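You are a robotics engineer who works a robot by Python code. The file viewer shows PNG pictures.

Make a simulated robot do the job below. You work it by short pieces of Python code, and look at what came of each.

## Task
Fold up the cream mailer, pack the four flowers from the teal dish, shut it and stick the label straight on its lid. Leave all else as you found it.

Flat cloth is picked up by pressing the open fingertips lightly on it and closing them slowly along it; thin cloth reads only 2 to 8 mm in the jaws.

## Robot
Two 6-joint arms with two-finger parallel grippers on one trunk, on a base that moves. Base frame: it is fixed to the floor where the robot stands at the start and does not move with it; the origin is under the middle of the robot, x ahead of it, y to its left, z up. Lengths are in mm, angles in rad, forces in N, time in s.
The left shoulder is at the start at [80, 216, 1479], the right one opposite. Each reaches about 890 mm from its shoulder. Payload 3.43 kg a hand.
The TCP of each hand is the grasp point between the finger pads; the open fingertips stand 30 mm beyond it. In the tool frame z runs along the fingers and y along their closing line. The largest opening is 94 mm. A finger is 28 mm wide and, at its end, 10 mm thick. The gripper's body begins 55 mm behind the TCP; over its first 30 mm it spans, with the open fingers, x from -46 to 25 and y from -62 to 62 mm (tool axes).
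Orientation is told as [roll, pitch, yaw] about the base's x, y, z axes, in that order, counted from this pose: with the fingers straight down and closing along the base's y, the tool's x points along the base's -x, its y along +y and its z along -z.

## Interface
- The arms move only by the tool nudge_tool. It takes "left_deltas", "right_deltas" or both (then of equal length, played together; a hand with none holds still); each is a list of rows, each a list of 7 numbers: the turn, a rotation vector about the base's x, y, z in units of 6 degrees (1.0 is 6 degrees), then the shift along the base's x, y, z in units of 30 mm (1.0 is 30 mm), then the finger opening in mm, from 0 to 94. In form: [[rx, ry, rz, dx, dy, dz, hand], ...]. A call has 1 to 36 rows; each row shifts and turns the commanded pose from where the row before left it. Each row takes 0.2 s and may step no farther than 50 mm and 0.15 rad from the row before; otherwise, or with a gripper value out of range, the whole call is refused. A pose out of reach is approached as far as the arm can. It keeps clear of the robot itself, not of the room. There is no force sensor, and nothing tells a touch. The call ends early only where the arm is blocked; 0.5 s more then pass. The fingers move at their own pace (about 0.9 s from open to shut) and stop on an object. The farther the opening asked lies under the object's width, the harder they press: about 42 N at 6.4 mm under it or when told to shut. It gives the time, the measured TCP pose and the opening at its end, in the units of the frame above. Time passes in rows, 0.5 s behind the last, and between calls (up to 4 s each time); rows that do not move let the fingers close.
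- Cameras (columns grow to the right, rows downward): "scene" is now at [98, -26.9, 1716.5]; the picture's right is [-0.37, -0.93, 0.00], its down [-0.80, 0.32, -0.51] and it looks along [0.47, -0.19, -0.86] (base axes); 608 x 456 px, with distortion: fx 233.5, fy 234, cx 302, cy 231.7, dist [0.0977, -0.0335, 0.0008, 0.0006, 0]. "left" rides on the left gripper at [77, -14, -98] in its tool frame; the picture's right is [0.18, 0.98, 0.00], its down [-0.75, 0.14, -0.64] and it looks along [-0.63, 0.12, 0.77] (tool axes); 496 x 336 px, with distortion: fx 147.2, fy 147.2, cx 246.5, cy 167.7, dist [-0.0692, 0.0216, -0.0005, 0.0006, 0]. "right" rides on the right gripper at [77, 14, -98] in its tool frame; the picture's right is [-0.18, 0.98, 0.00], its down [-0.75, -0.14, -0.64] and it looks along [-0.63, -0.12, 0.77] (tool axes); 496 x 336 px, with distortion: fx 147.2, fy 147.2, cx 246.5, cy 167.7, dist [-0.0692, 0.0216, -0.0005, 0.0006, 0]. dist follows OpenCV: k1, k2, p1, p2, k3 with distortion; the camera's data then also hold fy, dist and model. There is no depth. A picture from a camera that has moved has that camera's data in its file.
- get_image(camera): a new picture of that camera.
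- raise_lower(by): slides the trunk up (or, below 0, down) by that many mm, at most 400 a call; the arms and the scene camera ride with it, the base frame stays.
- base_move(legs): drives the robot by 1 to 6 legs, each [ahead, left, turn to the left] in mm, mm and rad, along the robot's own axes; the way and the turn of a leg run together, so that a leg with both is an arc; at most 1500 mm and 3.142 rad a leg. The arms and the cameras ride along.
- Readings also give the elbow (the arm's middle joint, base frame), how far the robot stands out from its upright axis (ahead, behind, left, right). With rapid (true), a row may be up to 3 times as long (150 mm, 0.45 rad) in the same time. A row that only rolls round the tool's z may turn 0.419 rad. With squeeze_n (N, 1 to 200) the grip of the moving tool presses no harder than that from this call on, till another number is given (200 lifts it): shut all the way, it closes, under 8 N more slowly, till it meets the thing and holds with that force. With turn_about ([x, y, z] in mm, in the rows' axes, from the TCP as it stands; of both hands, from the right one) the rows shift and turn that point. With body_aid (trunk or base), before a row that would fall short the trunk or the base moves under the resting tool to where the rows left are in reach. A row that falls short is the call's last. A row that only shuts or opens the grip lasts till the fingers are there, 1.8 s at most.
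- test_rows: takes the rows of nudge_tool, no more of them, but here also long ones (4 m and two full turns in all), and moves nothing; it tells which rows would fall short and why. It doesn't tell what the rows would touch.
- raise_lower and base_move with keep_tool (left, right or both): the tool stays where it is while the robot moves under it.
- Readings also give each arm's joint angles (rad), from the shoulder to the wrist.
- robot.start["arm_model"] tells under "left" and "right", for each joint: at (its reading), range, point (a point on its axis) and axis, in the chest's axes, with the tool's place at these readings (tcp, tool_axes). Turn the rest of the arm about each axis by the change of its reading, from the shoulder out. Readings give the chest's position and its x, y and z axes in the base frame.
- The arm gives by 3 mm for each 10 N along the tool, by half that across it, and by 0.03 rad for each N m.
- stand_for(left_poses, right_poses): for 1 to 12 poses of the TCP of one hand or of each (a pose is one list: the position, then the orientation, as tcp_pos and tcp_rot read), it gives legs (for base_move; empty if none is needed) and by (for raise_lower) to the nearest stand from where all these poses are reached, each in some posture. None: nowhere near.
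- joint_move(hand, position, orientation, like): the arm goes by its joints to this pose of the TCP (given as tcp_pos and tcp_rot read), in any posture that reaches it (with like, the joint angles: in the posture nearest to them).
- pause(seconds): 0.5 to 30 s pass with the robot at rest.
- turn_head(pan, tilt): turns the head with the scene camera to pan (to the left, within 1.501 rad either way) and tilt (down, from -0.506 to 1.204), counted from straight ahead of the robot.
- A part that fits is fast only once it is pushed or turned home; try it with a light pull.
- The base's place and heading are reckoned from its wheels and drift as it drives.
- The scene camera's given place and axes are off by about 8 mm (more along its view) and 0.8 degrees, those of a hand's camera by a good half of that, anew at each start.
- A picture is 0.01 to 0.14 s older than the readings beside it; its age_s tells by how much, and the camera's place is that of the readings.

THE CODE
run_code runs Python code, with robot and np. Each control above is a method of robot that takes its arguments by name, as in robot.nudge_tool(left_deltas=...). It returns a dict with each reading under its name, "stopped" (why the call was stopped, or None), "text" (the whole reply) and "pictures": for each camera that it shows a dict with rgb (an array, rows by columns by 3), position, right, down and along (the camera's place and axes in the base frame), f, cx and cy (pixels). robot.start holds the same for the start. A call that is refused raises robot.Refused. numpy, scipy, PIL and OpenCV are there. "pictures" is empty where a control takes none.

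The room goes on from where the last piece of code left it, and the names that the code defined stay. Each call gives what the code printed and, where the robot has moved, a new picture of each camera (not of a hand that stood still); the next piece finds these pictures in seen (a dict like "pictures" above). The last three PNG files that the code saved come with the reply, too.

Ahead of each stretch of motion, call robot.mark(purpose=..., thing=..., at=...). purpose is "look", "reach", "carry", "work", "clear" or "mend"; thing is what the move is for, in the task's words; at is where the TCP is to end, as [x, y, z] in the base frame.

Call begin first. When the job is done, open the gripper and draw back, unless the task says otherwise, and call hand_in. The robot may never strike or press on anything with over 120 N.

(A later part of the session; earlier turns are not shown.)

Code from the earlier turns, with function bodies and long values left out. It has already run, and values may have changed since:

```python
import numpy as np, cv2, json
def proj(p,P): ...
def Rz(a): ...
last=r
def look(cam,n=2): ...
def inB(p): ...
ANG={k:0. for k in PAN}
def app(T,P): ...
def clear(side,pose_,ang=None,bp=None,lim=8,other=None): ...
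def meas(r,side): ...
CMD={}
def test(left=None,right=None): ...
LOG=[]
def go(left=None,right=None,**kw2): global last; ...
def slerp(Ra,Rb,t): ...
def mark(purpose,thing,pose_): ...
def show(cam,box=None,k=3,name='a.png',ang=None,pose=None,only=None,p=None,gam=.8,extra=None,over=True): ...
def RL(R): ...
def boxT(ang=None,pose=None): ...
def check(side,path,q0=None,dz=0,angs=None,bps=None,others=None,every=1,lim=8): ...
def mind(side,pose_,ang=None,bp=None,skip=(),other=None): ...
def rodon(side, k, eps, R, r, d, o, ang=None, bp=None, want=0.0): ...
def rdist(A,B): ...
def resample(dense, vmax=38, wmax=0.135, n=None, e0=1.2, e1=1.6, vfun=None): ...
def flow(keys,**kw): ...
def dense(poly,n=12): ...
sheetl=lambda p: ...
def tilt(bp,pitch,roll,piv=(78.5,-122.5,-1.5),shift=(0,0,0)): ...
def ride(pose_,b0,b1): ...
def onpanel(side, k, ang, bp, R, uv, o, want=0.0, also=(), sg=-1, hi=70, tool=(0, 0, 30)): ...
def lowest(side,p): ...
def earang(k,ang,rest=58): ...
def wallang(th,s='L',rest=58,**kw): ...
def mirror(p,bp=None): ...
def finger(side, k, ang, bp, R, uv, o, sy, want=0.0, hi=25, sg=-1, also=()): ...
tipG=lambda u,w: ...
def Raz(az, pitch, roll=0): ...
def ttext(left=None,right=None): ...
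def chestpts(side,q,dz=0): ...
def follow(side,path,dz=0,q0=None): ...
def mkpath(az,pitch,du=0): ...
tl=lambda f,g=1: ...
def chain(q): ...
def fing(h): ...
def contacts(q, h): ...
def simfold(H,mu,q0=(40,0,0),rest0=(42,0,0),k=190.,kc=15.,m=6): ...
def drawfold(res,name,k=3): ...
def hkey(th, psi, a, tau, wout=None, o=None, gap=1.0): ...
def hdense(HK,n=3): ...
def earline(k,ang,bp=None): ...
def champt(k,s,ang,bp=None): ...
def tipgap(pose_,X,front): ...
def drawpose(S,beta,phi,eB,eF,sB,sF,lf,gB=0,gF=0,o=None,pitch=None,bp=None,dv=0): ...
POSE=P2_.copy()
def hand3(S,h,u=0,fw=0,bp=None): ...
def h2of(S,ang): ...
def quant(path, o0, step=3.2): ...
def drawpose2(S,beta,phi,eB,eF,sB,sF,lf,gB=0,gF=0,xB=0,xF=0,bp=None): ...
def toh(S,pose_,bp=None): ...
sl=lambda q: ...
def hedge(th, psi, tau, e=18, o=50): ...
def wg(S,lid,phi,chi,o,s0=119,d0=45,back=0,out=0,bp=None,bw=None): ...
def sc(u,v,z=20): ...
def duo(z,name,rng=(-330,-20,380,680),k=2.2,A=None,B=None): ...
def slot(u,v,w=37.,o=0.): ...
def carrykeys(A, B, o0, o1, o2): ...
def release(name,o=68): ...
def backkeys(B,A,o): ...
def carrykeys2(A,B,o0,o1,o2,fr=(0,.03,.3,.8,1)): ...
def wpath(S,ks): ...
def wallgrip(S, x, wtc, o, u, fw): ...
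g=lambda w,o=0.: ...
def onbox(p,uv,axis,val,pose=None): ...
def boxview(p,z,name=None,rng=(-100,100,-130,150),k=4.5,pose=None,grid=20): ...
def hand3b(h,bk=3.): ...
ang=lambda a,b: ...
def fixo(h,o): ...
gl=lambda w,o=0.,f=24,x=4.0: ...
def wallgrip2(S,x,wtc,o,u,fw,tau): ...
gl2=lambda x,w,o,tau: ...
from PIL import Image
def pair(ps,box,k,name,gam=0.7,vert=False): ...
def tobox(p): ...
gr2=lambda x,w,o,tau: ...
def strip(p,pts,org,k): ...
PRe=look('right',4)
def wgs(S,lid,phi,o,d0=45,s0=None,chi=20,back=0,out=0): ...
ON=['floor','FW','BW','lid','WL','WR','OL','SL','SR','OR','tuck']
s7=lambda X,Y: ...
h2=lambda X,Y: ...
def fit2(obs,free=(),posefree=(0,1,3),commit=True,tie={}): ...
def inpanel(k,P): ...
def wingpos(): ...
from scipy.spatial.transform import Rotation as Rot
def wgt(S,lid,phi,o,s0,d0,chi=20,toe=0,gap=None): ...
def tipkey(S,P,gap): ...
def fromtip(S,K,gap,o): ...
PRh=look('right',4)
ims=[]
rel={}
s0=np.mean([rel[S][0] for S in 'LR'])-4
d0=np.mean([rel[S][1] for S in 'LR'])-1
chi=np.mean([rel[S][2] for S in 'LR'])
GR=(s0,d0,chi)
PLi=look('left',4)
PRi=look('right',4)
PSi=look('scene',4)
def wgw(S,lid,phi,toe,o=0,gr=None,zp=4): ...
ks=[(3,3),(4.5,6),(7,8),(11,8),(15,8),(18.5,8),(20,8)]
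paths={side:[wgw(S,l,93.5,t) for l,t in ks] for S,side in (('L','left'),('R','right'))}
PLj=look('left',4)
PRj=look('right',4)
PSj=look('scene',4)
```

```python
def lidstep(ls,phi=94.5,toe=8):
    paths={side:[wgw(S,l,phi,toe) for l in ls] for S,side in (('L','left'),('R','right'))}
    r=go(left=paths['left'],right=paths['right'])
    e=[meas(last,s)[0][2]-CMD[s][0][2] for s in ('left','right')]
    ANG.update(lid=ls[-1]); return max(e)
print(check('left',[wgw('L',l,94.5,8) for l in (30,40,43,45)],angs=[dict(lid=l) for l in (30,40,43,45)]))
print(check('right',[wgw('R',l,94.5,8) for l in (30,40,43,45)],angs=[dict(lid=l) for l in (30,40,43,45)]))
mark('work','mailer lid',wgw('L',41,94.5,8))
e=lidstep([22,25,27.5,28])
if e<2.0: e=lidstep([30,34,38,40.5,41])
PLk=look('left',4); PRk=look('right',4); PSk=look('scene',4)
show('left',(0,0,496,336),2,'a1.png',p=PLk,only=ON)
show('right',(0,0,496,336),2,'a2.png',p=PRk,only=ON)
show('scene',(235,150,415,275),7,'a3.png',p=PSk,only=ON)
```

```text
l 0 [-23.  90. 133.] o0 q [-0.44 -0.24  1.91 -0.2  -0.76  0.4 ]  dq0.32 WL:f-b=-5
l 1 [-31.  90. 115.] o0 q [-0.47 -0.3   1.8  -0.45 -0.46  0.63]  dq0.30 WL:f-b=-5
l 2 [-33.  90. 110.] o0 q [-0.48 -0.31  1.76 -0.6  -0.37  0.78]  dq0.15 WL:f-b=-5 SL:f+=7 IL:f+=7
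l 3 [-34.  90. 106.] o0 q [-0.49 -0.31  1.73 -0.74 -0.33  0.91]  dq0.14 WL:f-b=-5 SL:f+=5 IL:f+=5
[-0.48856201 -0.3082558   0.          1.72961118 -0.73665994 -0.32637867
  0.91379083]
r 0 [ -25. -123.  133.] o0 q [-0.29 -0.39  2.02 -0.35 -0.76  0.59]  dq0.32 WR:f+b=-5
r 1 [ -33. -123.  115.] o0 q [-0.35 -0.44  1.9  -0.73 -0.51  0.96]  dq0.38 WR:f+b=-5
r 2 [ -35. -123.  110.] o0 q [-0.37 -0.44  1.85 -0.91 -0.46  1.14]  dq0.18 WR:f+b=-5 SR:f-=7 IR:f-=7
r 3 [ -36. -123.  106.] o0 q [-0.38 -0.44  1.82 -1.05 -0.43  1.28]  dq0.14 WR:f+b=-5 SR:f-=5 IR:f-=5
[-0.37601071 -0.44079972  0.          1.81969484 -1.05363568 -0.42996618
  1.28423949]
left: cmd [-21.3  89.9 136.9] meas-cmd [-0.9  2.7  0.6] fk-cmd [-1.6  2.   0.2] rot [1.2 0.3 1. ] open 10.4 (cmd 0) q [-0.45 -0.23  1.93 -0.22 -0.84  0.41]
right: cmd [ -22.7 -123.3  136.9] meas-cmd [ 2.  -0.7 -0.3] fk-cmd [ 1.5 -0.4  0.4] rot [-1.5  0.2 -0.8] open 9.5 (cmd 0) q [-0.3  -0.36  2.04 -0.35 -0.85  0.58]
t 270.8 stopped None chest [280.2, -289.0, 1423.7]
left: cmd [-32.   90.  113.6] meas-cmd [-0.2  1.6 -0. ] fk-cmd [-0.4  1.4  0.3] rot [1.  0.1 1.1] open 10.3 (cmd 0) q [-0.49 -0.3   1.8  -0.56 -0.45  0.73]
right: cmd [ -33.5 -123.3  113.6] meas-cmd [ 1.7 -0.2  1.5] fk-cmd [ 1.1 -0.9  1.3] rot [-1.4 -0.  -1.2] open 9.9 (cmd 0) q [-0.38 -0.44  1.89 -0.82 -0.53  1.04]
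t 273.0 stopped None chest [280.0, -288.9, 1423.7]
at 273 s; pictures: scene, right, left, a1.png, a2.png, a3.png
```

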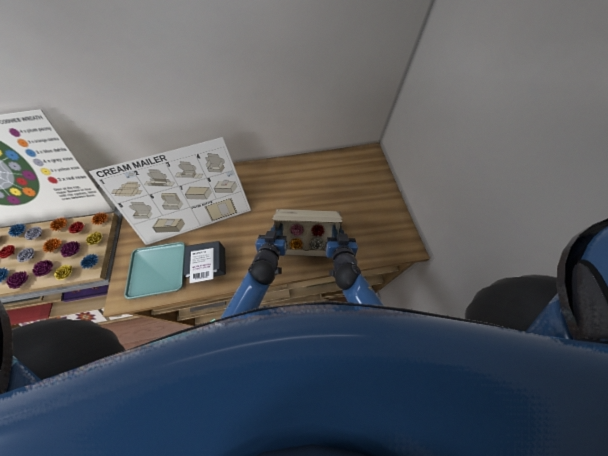

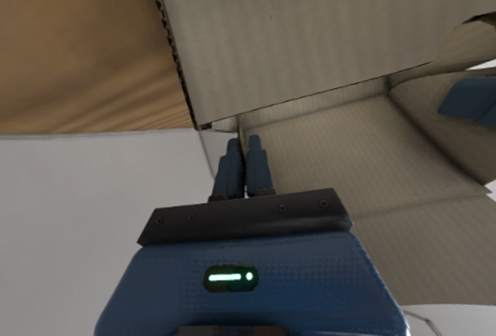

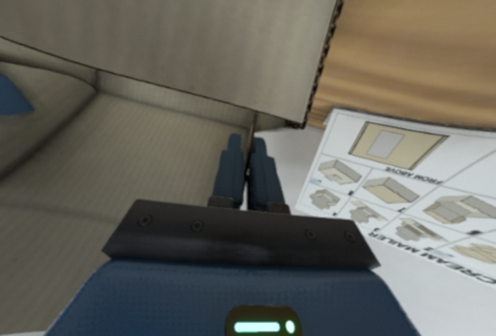

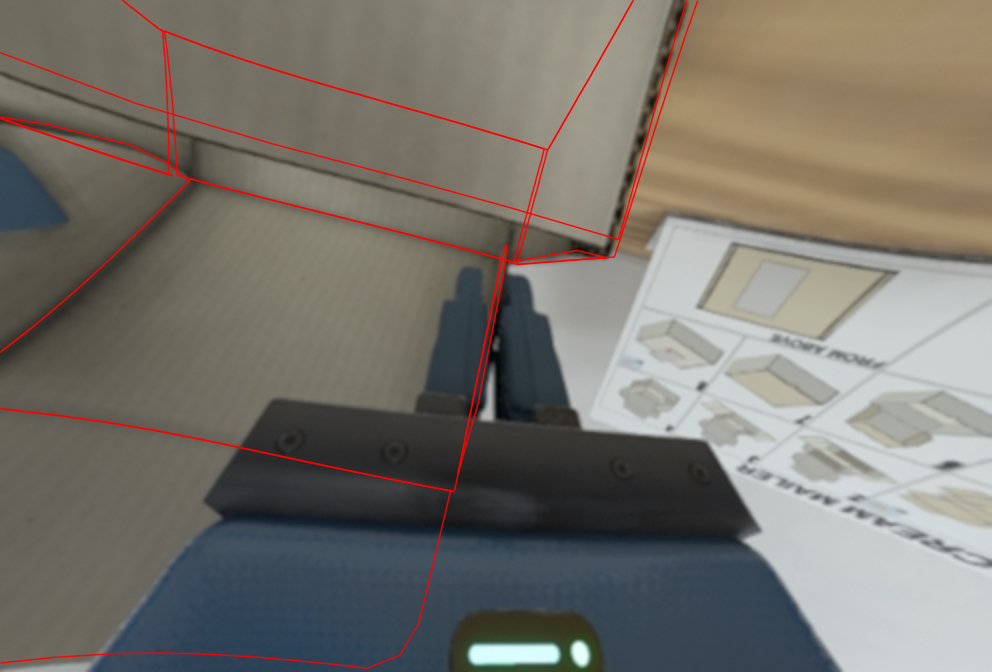

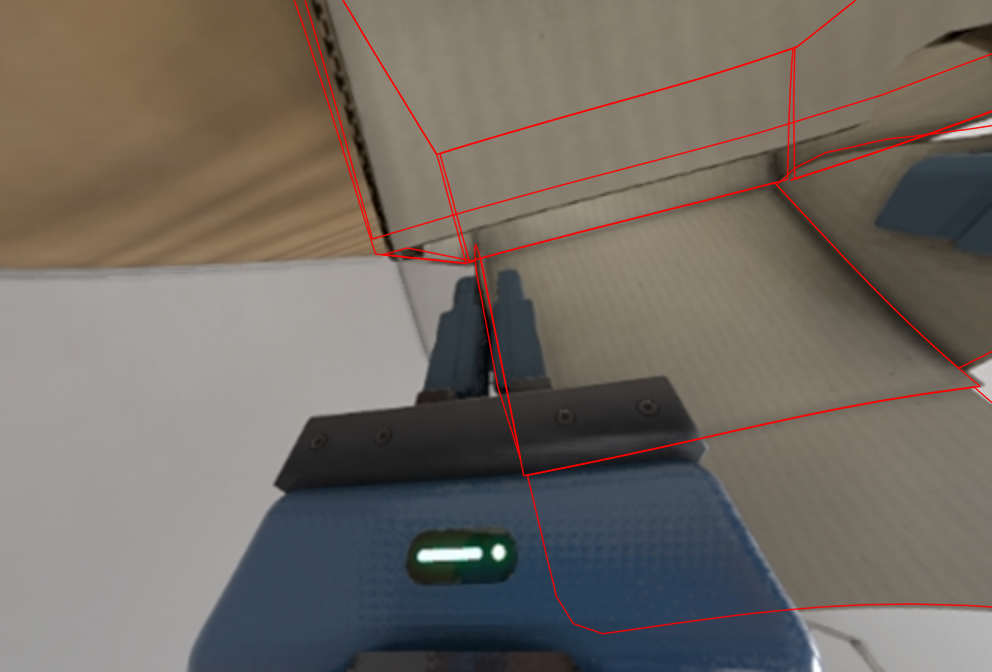

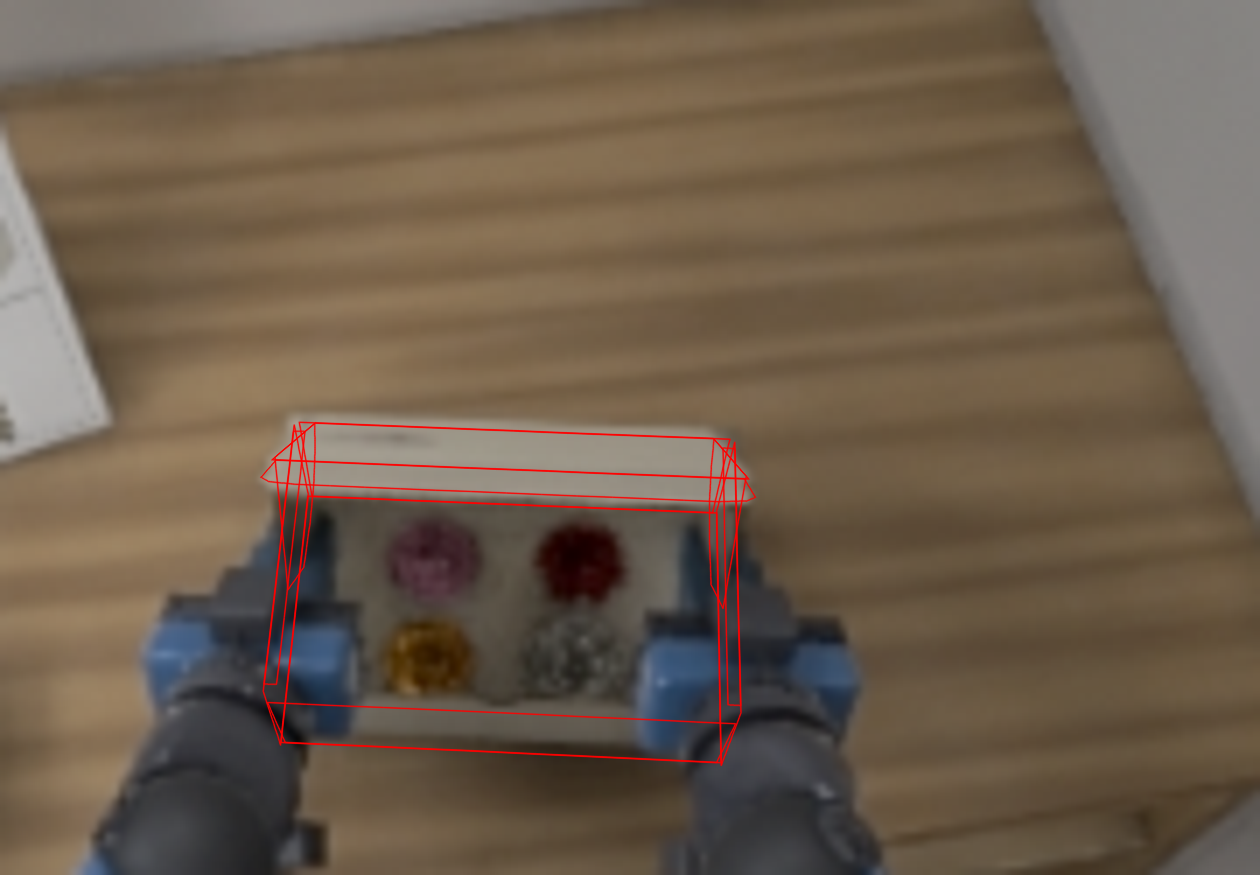

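```python
obs=[(PSk,'tuck',[(381,90),(381,-90)],s7(500,497)),
 (PSk,'FW',[(-155.5,100),(-155.5,-100)],s7(420,695)),(PSk,'FW',[(-78.5,100),(-78.5,-100)],s7(420,738)),
 (PSk,'BW',[(156.5,100),(156.5,-100)],s7(500,420)),
 (PRk,'lid',(156.5,111),h2(778,182)),(PLk,'lid',(156.5,-111),h2(192,178)),
 (PRk,'WL',(301,111),h2(962,368)),
 (PRk,'tuck',[(381,90),(381,-90)],h2(900,607)),(PLk,'tuck',[(381,90),(381,-90)],h2(50,664)),
 (PRk,'FW',[(-155.5,100),(-155.5,-100)],h2(500,222)),(PRk,'FW',[(-155.5,100),(-155.5,-100)],h2(800,142)),
 (PLk,'FW',[(-155.5,100),(-155.5,-100)],h2(100,108)),(PLk,'FW',[(-155.5,100),(-155.5,-100)],h2(500,216)),
 (PRk,'OR',(-80,-201.5),h2(392,260)),(PLk,'OL',(-80,201.5),h2(610,257)),
 (PRk,'OR',[(-80,-201.5),(-80,-122.5)],h2(316,10)),(PLk,'OL',[(-80,201.5),(-80,122.5)],h2(682,10))]
fit2(obs,('lid','FW'),commit=False)
fit2(obs,('lid','FW'),(0,1,2,3,4),commit=False)
fit2(obs,('lid','FW','BW'),commit=True)
show('left',(0,0,496,336),2,'a1.png',p=PLk,only=ON)
show('right',(0,0,496,336),2,'a2.png',p=PRk,only=ON)
show('scene',(235,150,415,275),7,'a3.png',p=PSk,only=ON)
wingpos()
```

```text
[ -4.4 -15.6   0.    0.1   0.    0. ] {'lid': 42.4, 'FW': 93.1} [-0.1  1.7 -0.6 -0.6 -2.2  0.3  3.8  1.7  0.1 -2.5 -1.1 -1.5 -2.8 -1.9
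  0.4  1.5 -3.4 -3.2  0.5  0.4  2.  -2.4]
[ -4.4 -15.6   1.    0.   -0.2   0. ] {'lid': 42.3, 'FW': 90.1} [ 0.   0.7 -0.6 -0.5 -2.2  1.2  3.5  2.5  0.2 -1.2 -0.6 -1.  -2.4 -1.6
  0.7  2.1 -3.1 -1.6  0.1  2.3  2.  -2.5]
[ -1.7 -15.5   0.   -0.1   0.    0. ] {'lid': 35.8, 'FW': 91.0, 'BW': 91.9} [ 0.9  1.7  0.  -1.5 -0.1 -0.3  0.7  0.7  0.7  0.2 -0.5 -1.  -2.8 -1.8
  0.5  1.8 -0.8 -3.2 -1.7  0.8  0.3 -1.1]
L -14 30 s 72.6 d 37.2 n 3.7
L 14 30 s 60.6 d 62.4 n 4.2
L -14 0 s 99.5 d 50.1 n 0.5
L -14 -20 s 117.5 d 58.7 n -1.6
R -14 30 s 73.3 d 35.4 n 2.4
R 14 30 s 61.2 d 60.6 n 2.7
R -14 0 s 100.2 d 48.4 n -0.5
R -14 -20 s 118.1 d 57.1 n -2.4
at 273 s; pictures: a1.png, a2.png, a3.png
```

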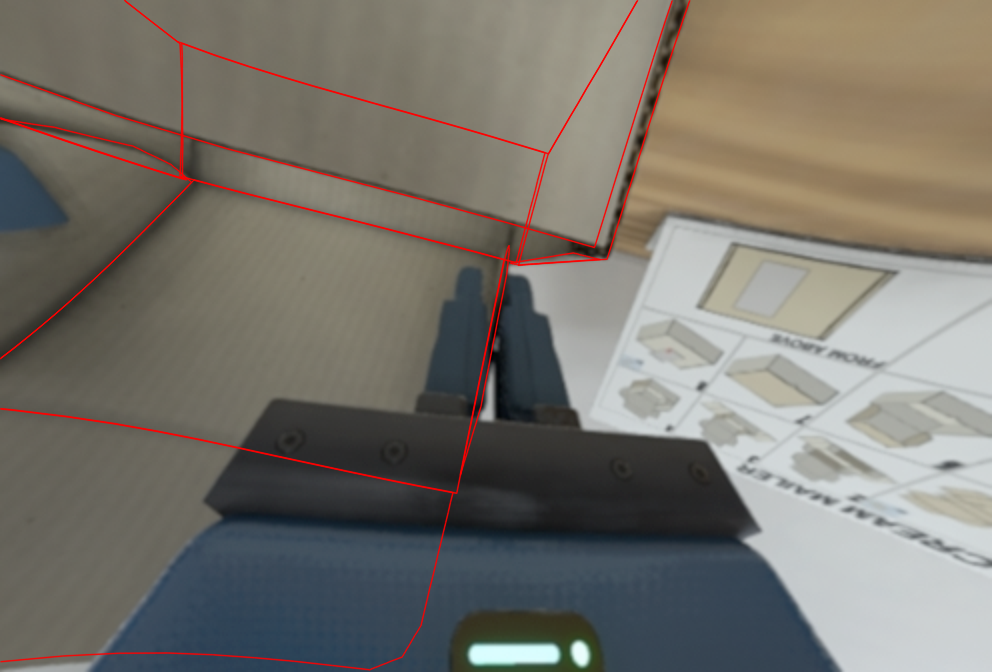

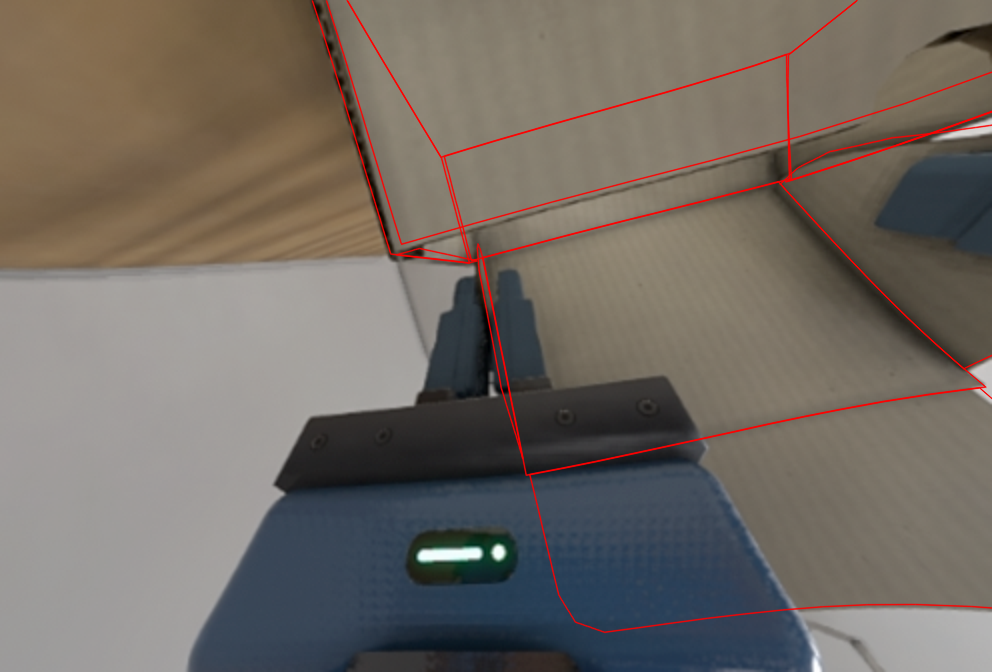

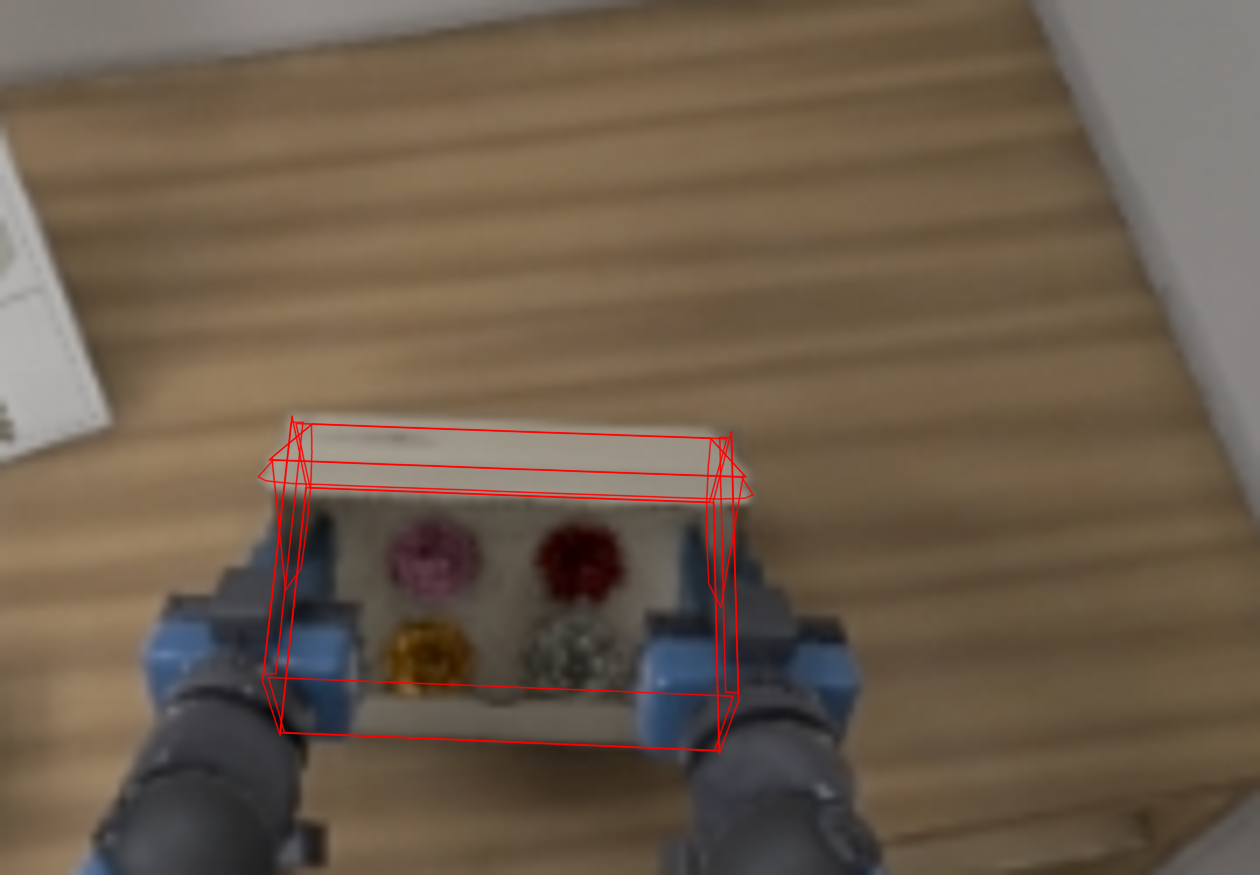

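```python
def drawpts(p,box,k,name,P,gam=0.7):
    from PIL import ImageDraw
    a=np.asarray(p['rgb']).astype(float)[box[1]:box[3],box[0]:box[2]]
    a=(255*(a/255)**gam).clip(0,255).astype(np.uint8)
    im=Image.fromarray(a).resize((a.shape[1]*k,a.shape[0]*k),Image.BICUBIC); d=ImageDraw.Draw(im)
    for L in P:
        L=np.array(L,float); Q=np.vstack([np.linspace(L[i],L[i+1],8) for i in range(len(L)-1)])
        uv=np.array(proj(inB(p),Q)).reshape(-1,2)
        d.line([((u-box[0]+0.5)*k,(v-box[1]+0.5)*k) for u,v in uv],fill=(255,0,0),width=1)
    im.save(name)
r_=LOG[90][1]; m=meas(r_,'left'); o=r_['left_opening']
L=[[m[0]+m[1]@np.array([x,y,z]) for x,z in ((-14,-20),(-14,30),(14,30),(14,-20))] for y in (-o/2-10,)]
drawpts(PRe,(350,170,460,270),9,'a1.png',L)
r_=LOG[93][1]; m=meas(r_,'left'); o=r_['left_opening']
L=[[m[0]+m[1]@np.array([x,y,z]) for x,z in ((-14,-20),(-14,30),(14,30),(14,-20))] for y in (-o/2-10,)]
drawpts(PRh,(410,65,496,150),10,'a2.png',L)
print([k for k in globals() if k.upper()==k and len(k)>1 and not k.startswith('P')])
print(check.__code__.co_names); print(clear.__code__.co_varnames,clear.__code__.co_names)
```

```text
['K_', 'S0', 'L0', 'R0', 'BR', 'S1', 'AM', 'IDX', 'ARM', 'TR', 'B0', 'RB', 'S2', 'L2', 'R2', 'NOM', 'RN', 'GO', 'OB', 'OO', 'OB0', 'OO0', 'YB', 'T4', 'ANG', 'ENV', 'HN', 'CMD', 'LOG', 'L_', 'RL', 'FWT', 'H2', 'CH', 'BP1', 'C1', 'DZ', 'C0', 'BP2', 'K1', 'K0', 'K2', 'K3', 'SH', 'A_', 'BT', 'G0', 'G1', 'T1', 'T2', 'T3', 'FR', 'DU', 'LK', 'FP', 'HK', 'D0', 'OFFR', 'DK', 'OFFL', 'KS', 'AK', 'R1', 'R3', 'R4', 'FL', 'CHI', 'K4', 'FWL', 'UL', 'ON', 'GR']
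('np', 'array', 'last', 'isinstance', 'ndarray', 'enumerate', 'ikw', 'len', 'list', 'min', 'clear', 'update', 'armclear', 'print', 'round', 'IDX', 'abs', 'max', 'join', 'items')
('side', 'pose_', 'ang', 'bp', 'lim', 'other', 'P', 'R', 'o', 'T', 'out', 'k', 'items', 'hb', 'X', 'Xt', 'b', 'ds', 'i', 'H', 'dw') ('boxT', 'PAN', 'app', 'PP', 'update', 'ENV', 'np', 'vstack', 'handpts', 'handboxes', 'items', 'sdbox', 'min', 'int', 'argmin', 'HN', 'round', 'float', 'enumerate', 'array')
at 273 s; pictures: a1.png, a2.png
```

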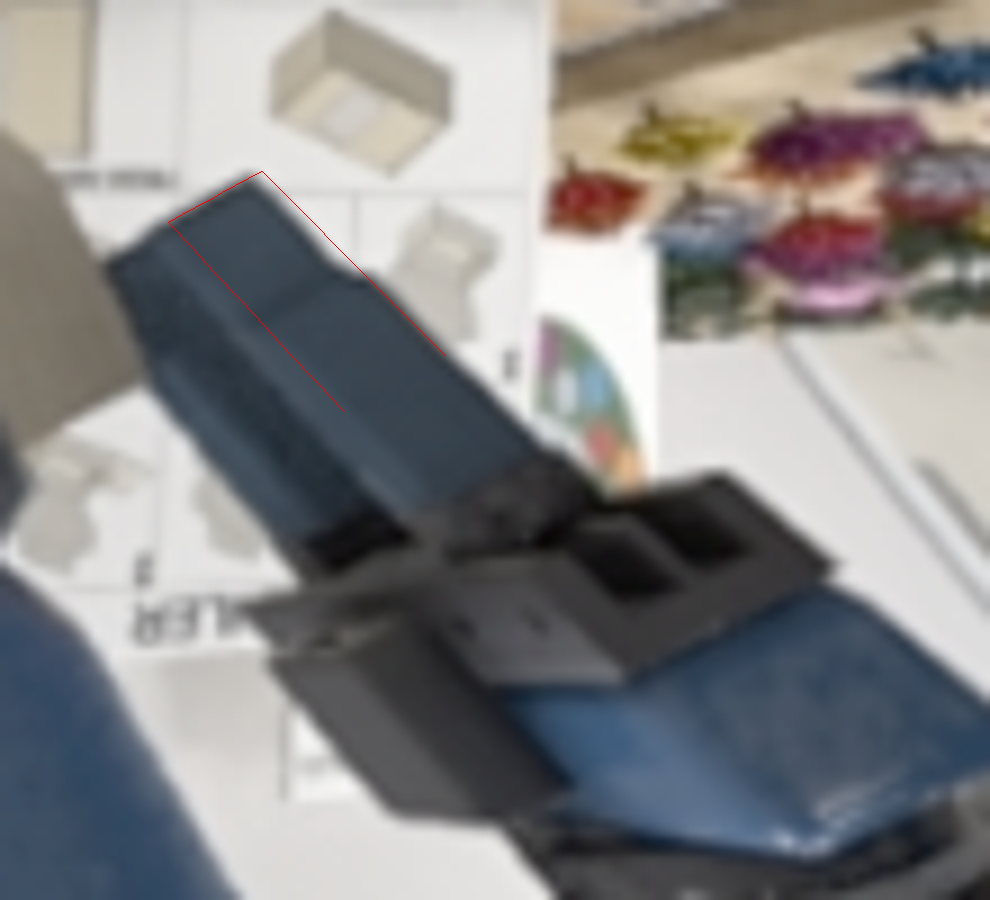

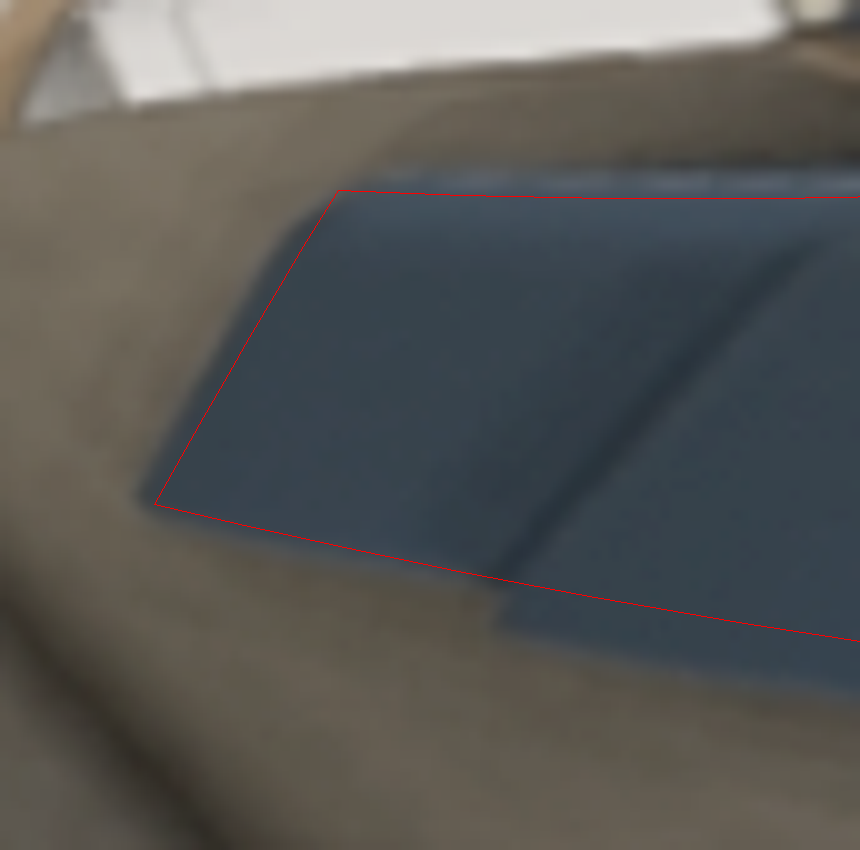

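```python
import copy
POSE_g=np.array([-8,-16.8,0,-0.4,0,0.]); BW_g=87
def wgw0(S,lid,phi,toe,o=0):
    ps=POSE.copy(); bw=ANG['BW']; POSE[:]=POSE_g; ANG['BW']=BW_g
    P=wgw(S,lid,phi,toe,o); POSE[:]=ps; ANG['BW']=bw; return P
POSE[:]=[-3,-15.8,0,-0.1,0,0]; ANG.update(BW=90.5,FW=90,lid=38,WL=91,WR=91)
def AB(al,be): return dict(lid=al-(ANG['BW']-90),tuck=be)
def Rfork(fw):
    f=np.radians(fw); z=np.array([np.sin(f),0,-np.cos(f)]); x=np.array([0,1.,0])
    return Rz(np.radians(POSE[3]))@np.c_[x,np.cross(z,x),z]
def tk(al,be,fw,o=16,tc=56,off=0,v=8,og=None):
    T=boxT(AB(al,be))['tuck']; R=Rfork(fw); h=(o if og is None else og)/2
    if al+be-fw<=90: C=app(T,np.array([[310+tc,v,-1-off]]))[0]; tool=np.array([0,h,30])
    else: C=app(T,np.array([[310+tc-10,v,-1-off]]))[0]; tool=np.array([0,h+10,30])
    return (C-R@tool,R,o)
A=CMD['left']; print(np.abs(wgw0('L',41,94.5,8)[0]-A[0]).max())
ks=[(42,6),(43.5,4),(44.5,2),(45,1.5)]
P1={side:[wgw0(S,l,93,t) for l,t in ks] for S,side in (('L','left'),('R','right'))}
a42=AB(42,0)
B=P1['left'][-1]
opn=[(B[0],B[1],22)]*2
K2=(B[0]-B[1][:,2]*64+np.array([0,4,4]),B[1],22)
Rm=slerp(B[1],Rfork(20),0.5)
K3=(np.array([-140,75,215.]),Rm,24)
K4=tk(42,0,20,26,tc=75,off=30); K4=(K4[0]+np.array([-30,20,0]),slerp(B[1],Rfork(20),0.93),26)
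K5=tk(42,0,20,26,off=14)
P2=flow([opn[-1],K2,K3,K4,K5],vmax=30,wmax=0.135)
P2=quant(P2,22)
print(len(P2))
print(check('left',P1['left']+opn+P2,angs=[a42]*(6+len(P2)),others=[P1['right'][-1]]*(6+len(P2)),lim=15))
print(test(P1['left']+opn+P2,P1['right']))
```

```text
0.0
18
l 0 [-33.  92. 112.] o0 q [-0.49 -0.3   1.78 -0.6  -0.43  0.76]  dq0.04 WL:f+b=-5 OL:f+=12 SL:f+=7 IL:f+=7
l 1 [-34.  91. 109.] o0 q [-0.53 -0.3   1.75 -0.78 -0.44  0.94]  dq0.18 WL:f+b=-5 OL:f+=10 SL:f+=5 IL:f+=5
l 2 [-34.  91. 107.] o0 q [-0.56 -0.29  1.73 -0.91 -0.47  1.08]  dq0.14 WL:f+b=-6 OL:f+=8 SL:f+=3 IL:f+=3
l 3 [-34.  91. 106.] o0 q [-0.57 -0.29  1.72 -0.96 -0.48  1.12]  dq0.05 WL:f+b=-6 OL:f+=8 SL:f+=2 IL:f+=2
l 4 [-34.  91. 106.] o22 q [-0.57 -0.29  1.72 -0.96 -0.48  1.12]  dq0.00 FEL:f+=15 WL:f+b=5 OL:f+=2 SL:f+=2 IL:f+=2
l 5 [-34.  91. 106.] o22 q [-0.57 -0.29  1.72 -0.96 -0.48  1.12]  dq0.00 FEL:f+=15 WL:f+b=5 OL:f+=2 SL:f+=2 IL:f+=2
l 6 [-45.  92. 111.] o22 q [-0.58 -0.32  1.76 -0.96 -0.5   1.13]  dq0.04 WL:f+b=6 OL:f+=7 SL:f+=7 IL:f+=7
l 7 [-71.  94. 123.] o22 q [-0.63 -0.39  1.85 -0.99 -0.55  1.17]  dq0.09 WL:f-=10
l 8 [-97.  96. 137.] o22 q [-0.68 -0.47  1.94 -0.99 -0.6   1.17]  dq0.09 
l 9 [-120.   96.  152.] o22 q [-0.71 -0.53  2.05 -0.87 -0.63  0.97]  dq0.19 
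l 10 [-130.   94.  163.] o22 q [-0.69 -0.56  2.13 -0.69 -0.65  0.69]  dq0.29 
l 11 [-136.   92.  172.] o22 q [-0.66 -0.57  2.2  -0.51 -0.7   0.4 ]  dq0.28 
l 12 [-138.   89.  182.] o22 q [-0.63 -0.56  2.25 -0.37 -0.78  0.15]  dq0.26 
l 13 [-140.   85.  192.] o22 q [-0.61 -0.54  2.31 -0.26 -0.9  -0.07]  dq0.21 
l 14 [-140.   80.  203.] o22 q [-0.6  -0.5   2.36 -0.19 -1.04 -0.24]  dq0.17 
l 15 [-140.   74.  217.] o22 q [-0.6  -0.45  2.4  -0.15 -1.19 -0.39]  dq0.16 
l 16 [-140.   67.  233.] o22 q [-0.61 -0.38  2.44 -0.13 -1.37 -0.51]  dq0.17 
l 17 [-139.   59.  250.] o22 q [-0.63 -0.29  2.47 -0.13 -1.55 -0.62]  dq0.18 
l 18 [-136.   50.  269.] o22 q [-0.66 -0.19  2.48 -0.14 -1.74 -0.73]  dq0.18 
l 19 [-131.   38.  285.] o22 q [-0.69 -0.08  2.46 -0.16 -1.9  -0.83]  dq0.17 
l 20 [-120.   24.  294.] o22 q [-0.71  0.03  2.4  -0.19 -2.01 -0.94] ERR 5 dq0.11 
l 21 [-101.    7.  288.] o26 q [-0.73  0.12  2.29 -0.21 -2.01 -1.03] ERR 14 dq0.12 
l 22 [-83.  -4. 273.] o26 q [-0.73  0.16  2.18 -0.21 -2.01 -1.08] ERR 5 dq0.11 tuck:f-=10
l 23 [-77.  -8. 267.] o26 q [-0.73  0.17  2.14 -0.21 -2.01 -1.09] ERR 1 dq0.04 tuck:f-=6
[-0.73293432  0.1726193   0.          2.14025347 -0.21462402 -2.00713
 -1.09371682]
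left_deltas 24 rows, max step 29.2 mm 0.131 rad
right_deltas 24 rows, max step 3.0 mm 0.043 rad
left hand would fall short: row 21, 22 (row 21: joint 5 at its end (1 is at the shoulder); short by 3.0 mm and 0.017 rad; another posture of the arm reaches the last pose; with body_aid the robot looks for a place from which the rows are in reach)
None
at 273 s; pictures: scene
```

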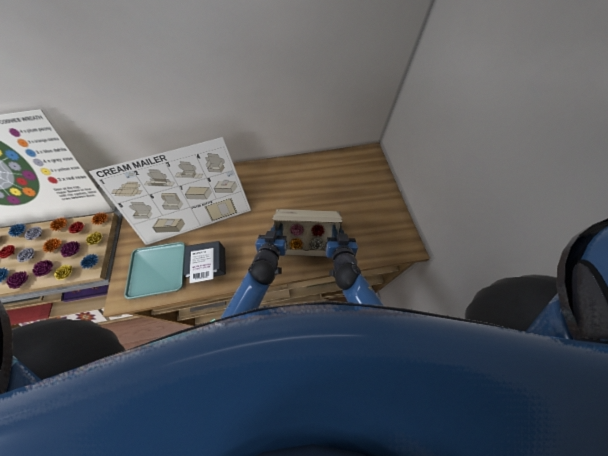

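```python
FW0=30
K3=(np.array([-145,72,205.]),slerp(B[1],Rfork(FW0),0.55),22)
K5=tk(42,0,FW0,22,off=8)
K4=(K5[0]-K5[1][:,2]*38+np.array([-6,14,-2]),slerp(B[1],Rfork(FW0),0.96),22)
K45=(K5[0]-K5[1][:,2]*18,K5[1],22)
P2=flow([opn[-1],K2,K3,K4,K45,K5],vmax=32,wmax=0.14)
print(len(P2))
print(check('left',P2,q0=None,angs=[a42]*len(P2),others=[P1['right'][-1]]*len(P2),lim=20))
print(test(P1['left']+opn+P2,P1['right']))
```

```text
17
l 0 [-46.  92. 112.] o22 q [-0.58 -0.32  1.77 -0.96 -0.5   1.13]  dq0.40 FEL:f+=15 WL:f+b=6 OL:f+=8 SL:f+=8 IL:f+=8
l 1 [-74.  95. 125.] o22 q [-0.64 -0.4   1.86 -0.99 -0.56  1.17]  dq0.10 WL:f-=10
l 2 [-103.   96.  139.] o22 q [-0.7  -0.48  1.96 -0.98 -0.61  1.16]  dq0.10 
l 3 [-126.   95.  151.] o22 q [-0.73 -0.55  2.06 -0.88 -0.64  0.95]  dq0.20 
l 4 [-136.   93.  158.] o22 q [-0.72 -0.57  2.12 -0.75 -0.66  0.7 ]  dq0.25 
l 5 [-142.   90.  165.] o22 q [-0.71 -0.58  2.18 -0.61 -0.7   0.44]  dq0.26 
l 6 [-145.   86.  173.] o22 q [-0.69 -0.58  2.23 -0.48 -0.77  0.2 ]  dq0.24 
l 7 [-146.   82.  183.] o22 q [-0.68 -0.56  2.28 -0.39 -0.87 -0.02]  dq0.22 
l 8 [-146.   76.  194.] o22 q [-0.68 -0.52  2.33 -0.32 -1.   -0.21]  dq0.19 
l 9 [-145.   70.  210.] o22 q [-0.69 -0.47  2.37 -0.28 -1.15 -0.37]  dq0.17 
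l 10 [-143.   62.  230.] o22 q [-0.71 -0.4   2.42 -0.26 -1.32 -0.52]  dq0.18 
l 11 [-139.   52.  252.] o22 q [-0.73 -0.31  2.46 -0.27 -1.51 -0.66]  dq0.19 
l 12 [-133.   40.  275.] o22 q [-0.76 -0.19  2.47 -0.28 -1.7  -0.8 ]  dq0.19 
l 13 [-122.   23.  291.] o22 q [-0.79 -0.06  2.43 -0.31 -1.85 -0.94]  dq0.15 
l 14 [-104.    2.  288.] o22 q [-0.82  0.04  2.33 -0.34 -1.91 -1.04]  dq0.11 
l 15 [-88.  -9. 269.] o22 q [-0.81  0.07  2.23 -0.33 -1.86 -1.06]  dq0.10 tuck:f-=10
l 16 [-83.  -8. 260.] o22 q [-0.8   0.06  2.2  -0.32 -1.82 -1.06]  dq0.03 tuck:f+=9
[-0.80010163  0.05846254  0.          2.20351685 -0.32439947 -1.8227213
 -1.05721817]
left_deltas 23 rows, max step 31.7 mm 0.139 rad
right_deltas 23 rows, max step 3.0 mm 0.043 rad
every row is in reach
None
at 273 s; pictures: scene
```

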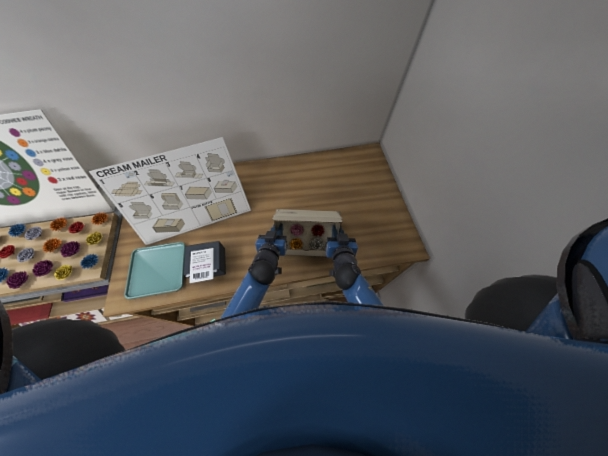

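```python
mark('work','mailer lid',P1['left'][-1])
r=go(left=P1['left']+opn,right=P1['right']+[P1['right'][-1]]*2,squeeze_n=20)
ANG.update(AB(42,0))
PLl=look('left',4); PRl=look('right',4); PSl=look('scene',4)
show('left',(0,0,496,336),2,'a1.png',p=PLl,only=ON)
show('right',(0,0,496,336),2,'a2.png',p=PRl,only=ON)
show('scene',(235,150,415,275),7,'a3.png',p=PSl,only=ON)
```

```text
left: cmd [-34.4  91.2 106. ] meas-cmd [-0.1 -2.  -0.5] fk-cmd [-1.5 -1.6 -0.7] rot [-0.2  0.  -0.3] open 22.6 (cmd 22) q [-0.57 -0.3   1.73 -0.96 -0.48  1.12]
right: cmd [ -35.9 -124.4  106. ] meas-cmd [ 0.5  0.9 -1.2] fk-cmd [1.3 0.7 0. ] rot [-0.1  0.1 -0.1] open 6.3 (cmd 0) q [-0.47 -0.42  1.81 -1.12 -0.62  1.35]
t 274.7 stopped None chest [280.1, -289.4, 1423.7]
at 275 s; pictures: scene, right, left, a1.png, a2.png, a3.png
```

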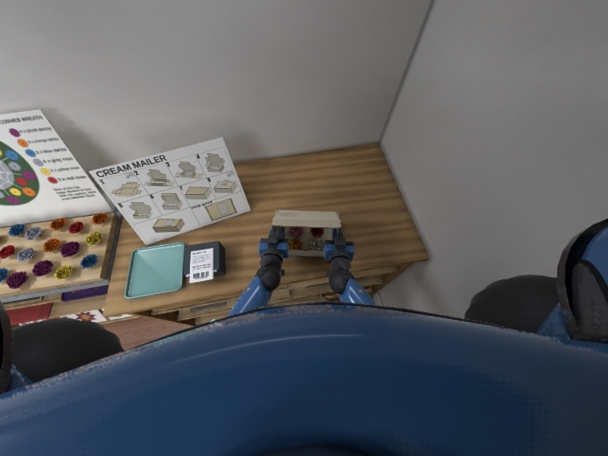

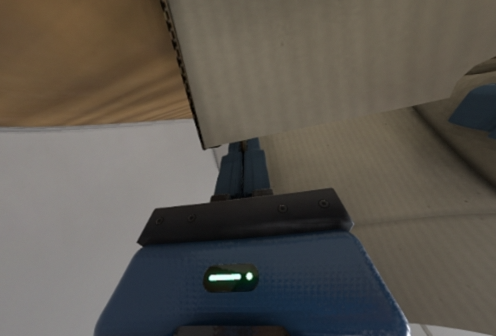

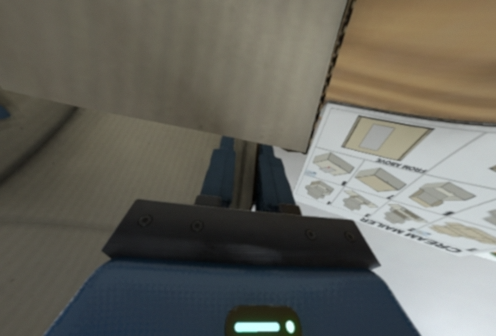

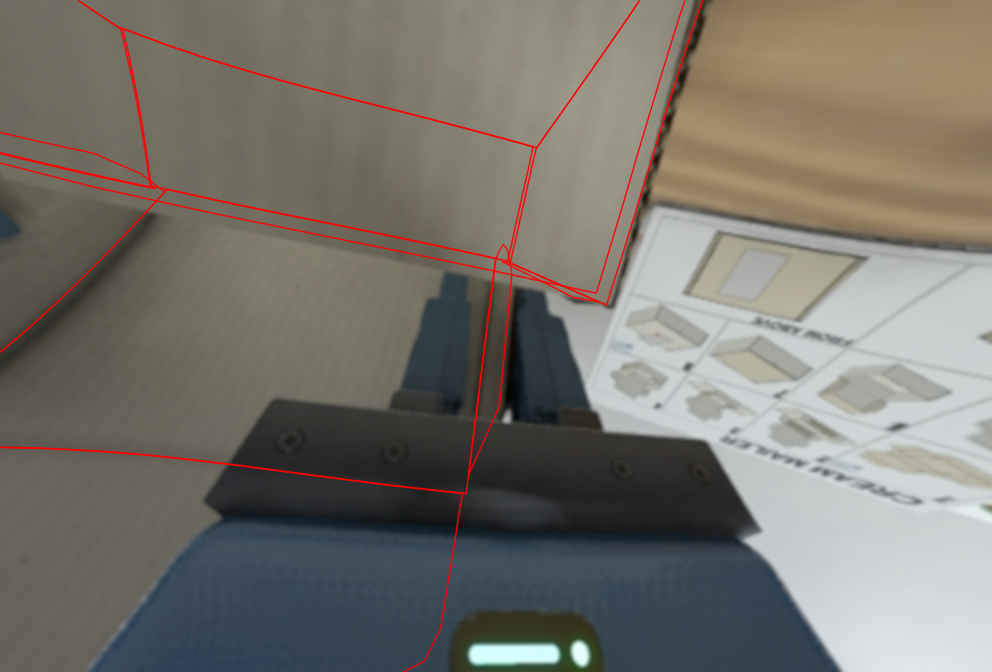

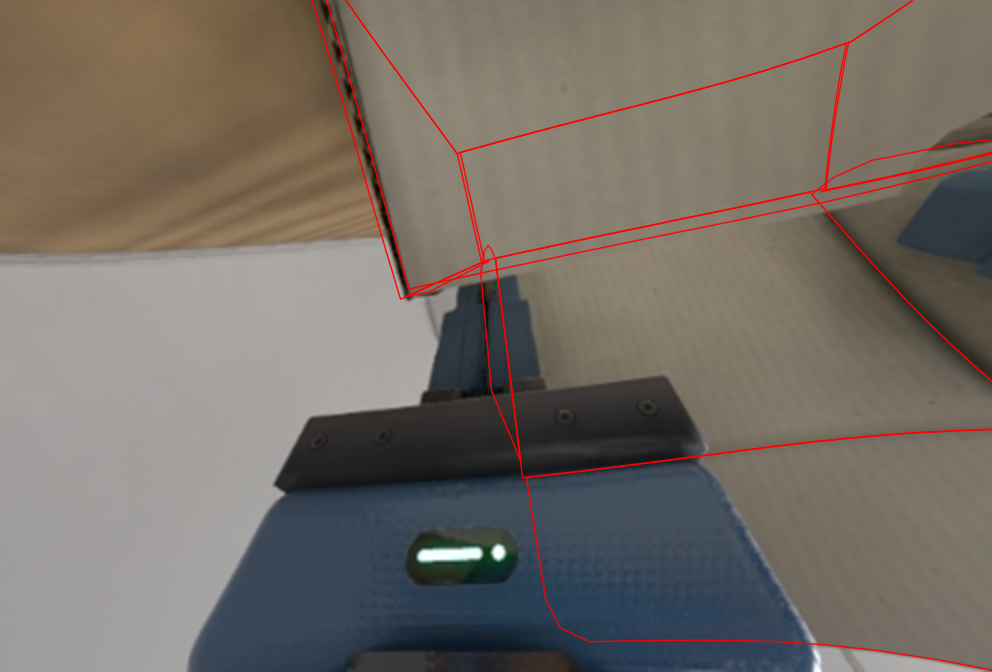

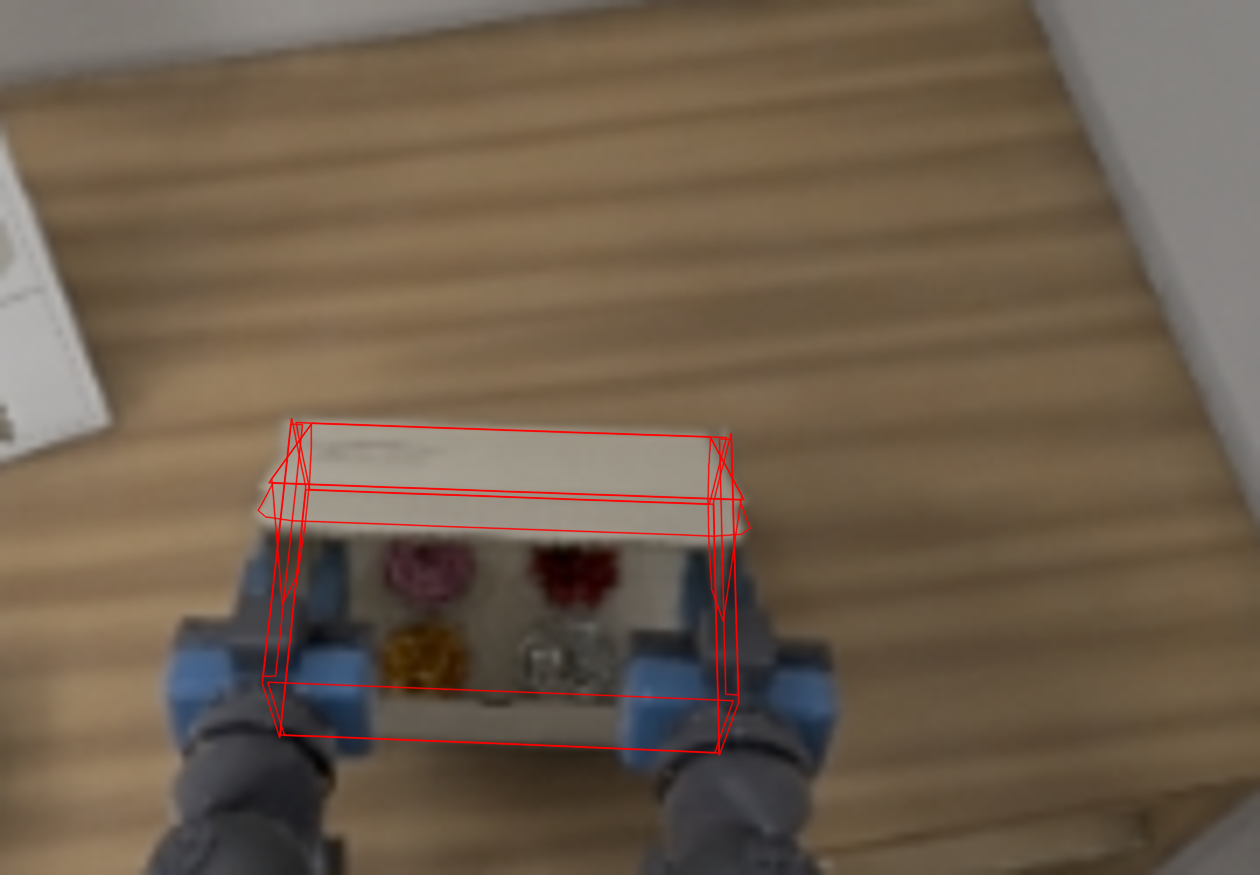

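```python
P2=flow([opn[-1],K2,K3,K4,(K5[0]-K5[1][:,2]*24,K5[1],22)],vmax=32,wmax=0.14)
mark('reach','tuck flap',P2[-1])
r=go(left=P2)
PLm=look('left',4); PRm=look('right',4); PSm=look('scene',4)
show('left',(0,0,496,336),2,'a1.png',p=PLm,only=ON)
show('right',(0,0,496,336),2,'a2.png',p=PRm,only=ON)
show('scene',(235,150,415,275),7,'a3.png',p=PSm,only=ON)
```

```text
left: cmd [-95.2  -7.6 281. ] meas-cmd [-0.7  0.3  0.2] fk-cmd [-1.5  0.7  0.6] rot [-0.3 -0.1  0.2] open 22.6 (cmd 22) q [-0.83  0.06  2.28 -0.34 -1.9  -1.06]
right: cmd [ -35.9 -124.4  106. ] meas-cmd [ 0.1  1.1 -1.1] fk-cmd [0.9 1.1 0.4] rot [-0.1  0.2  0.1] open 6.3 (cmd 0) q [-0.47 -0.42  1.82 -1.12 -0.62  1.35]
t 279.3 stopped None chest [280.0, -289.3, 1423.7]
at 279 s; pictures: scene, left, a1.png, a2.png, a3.png
```

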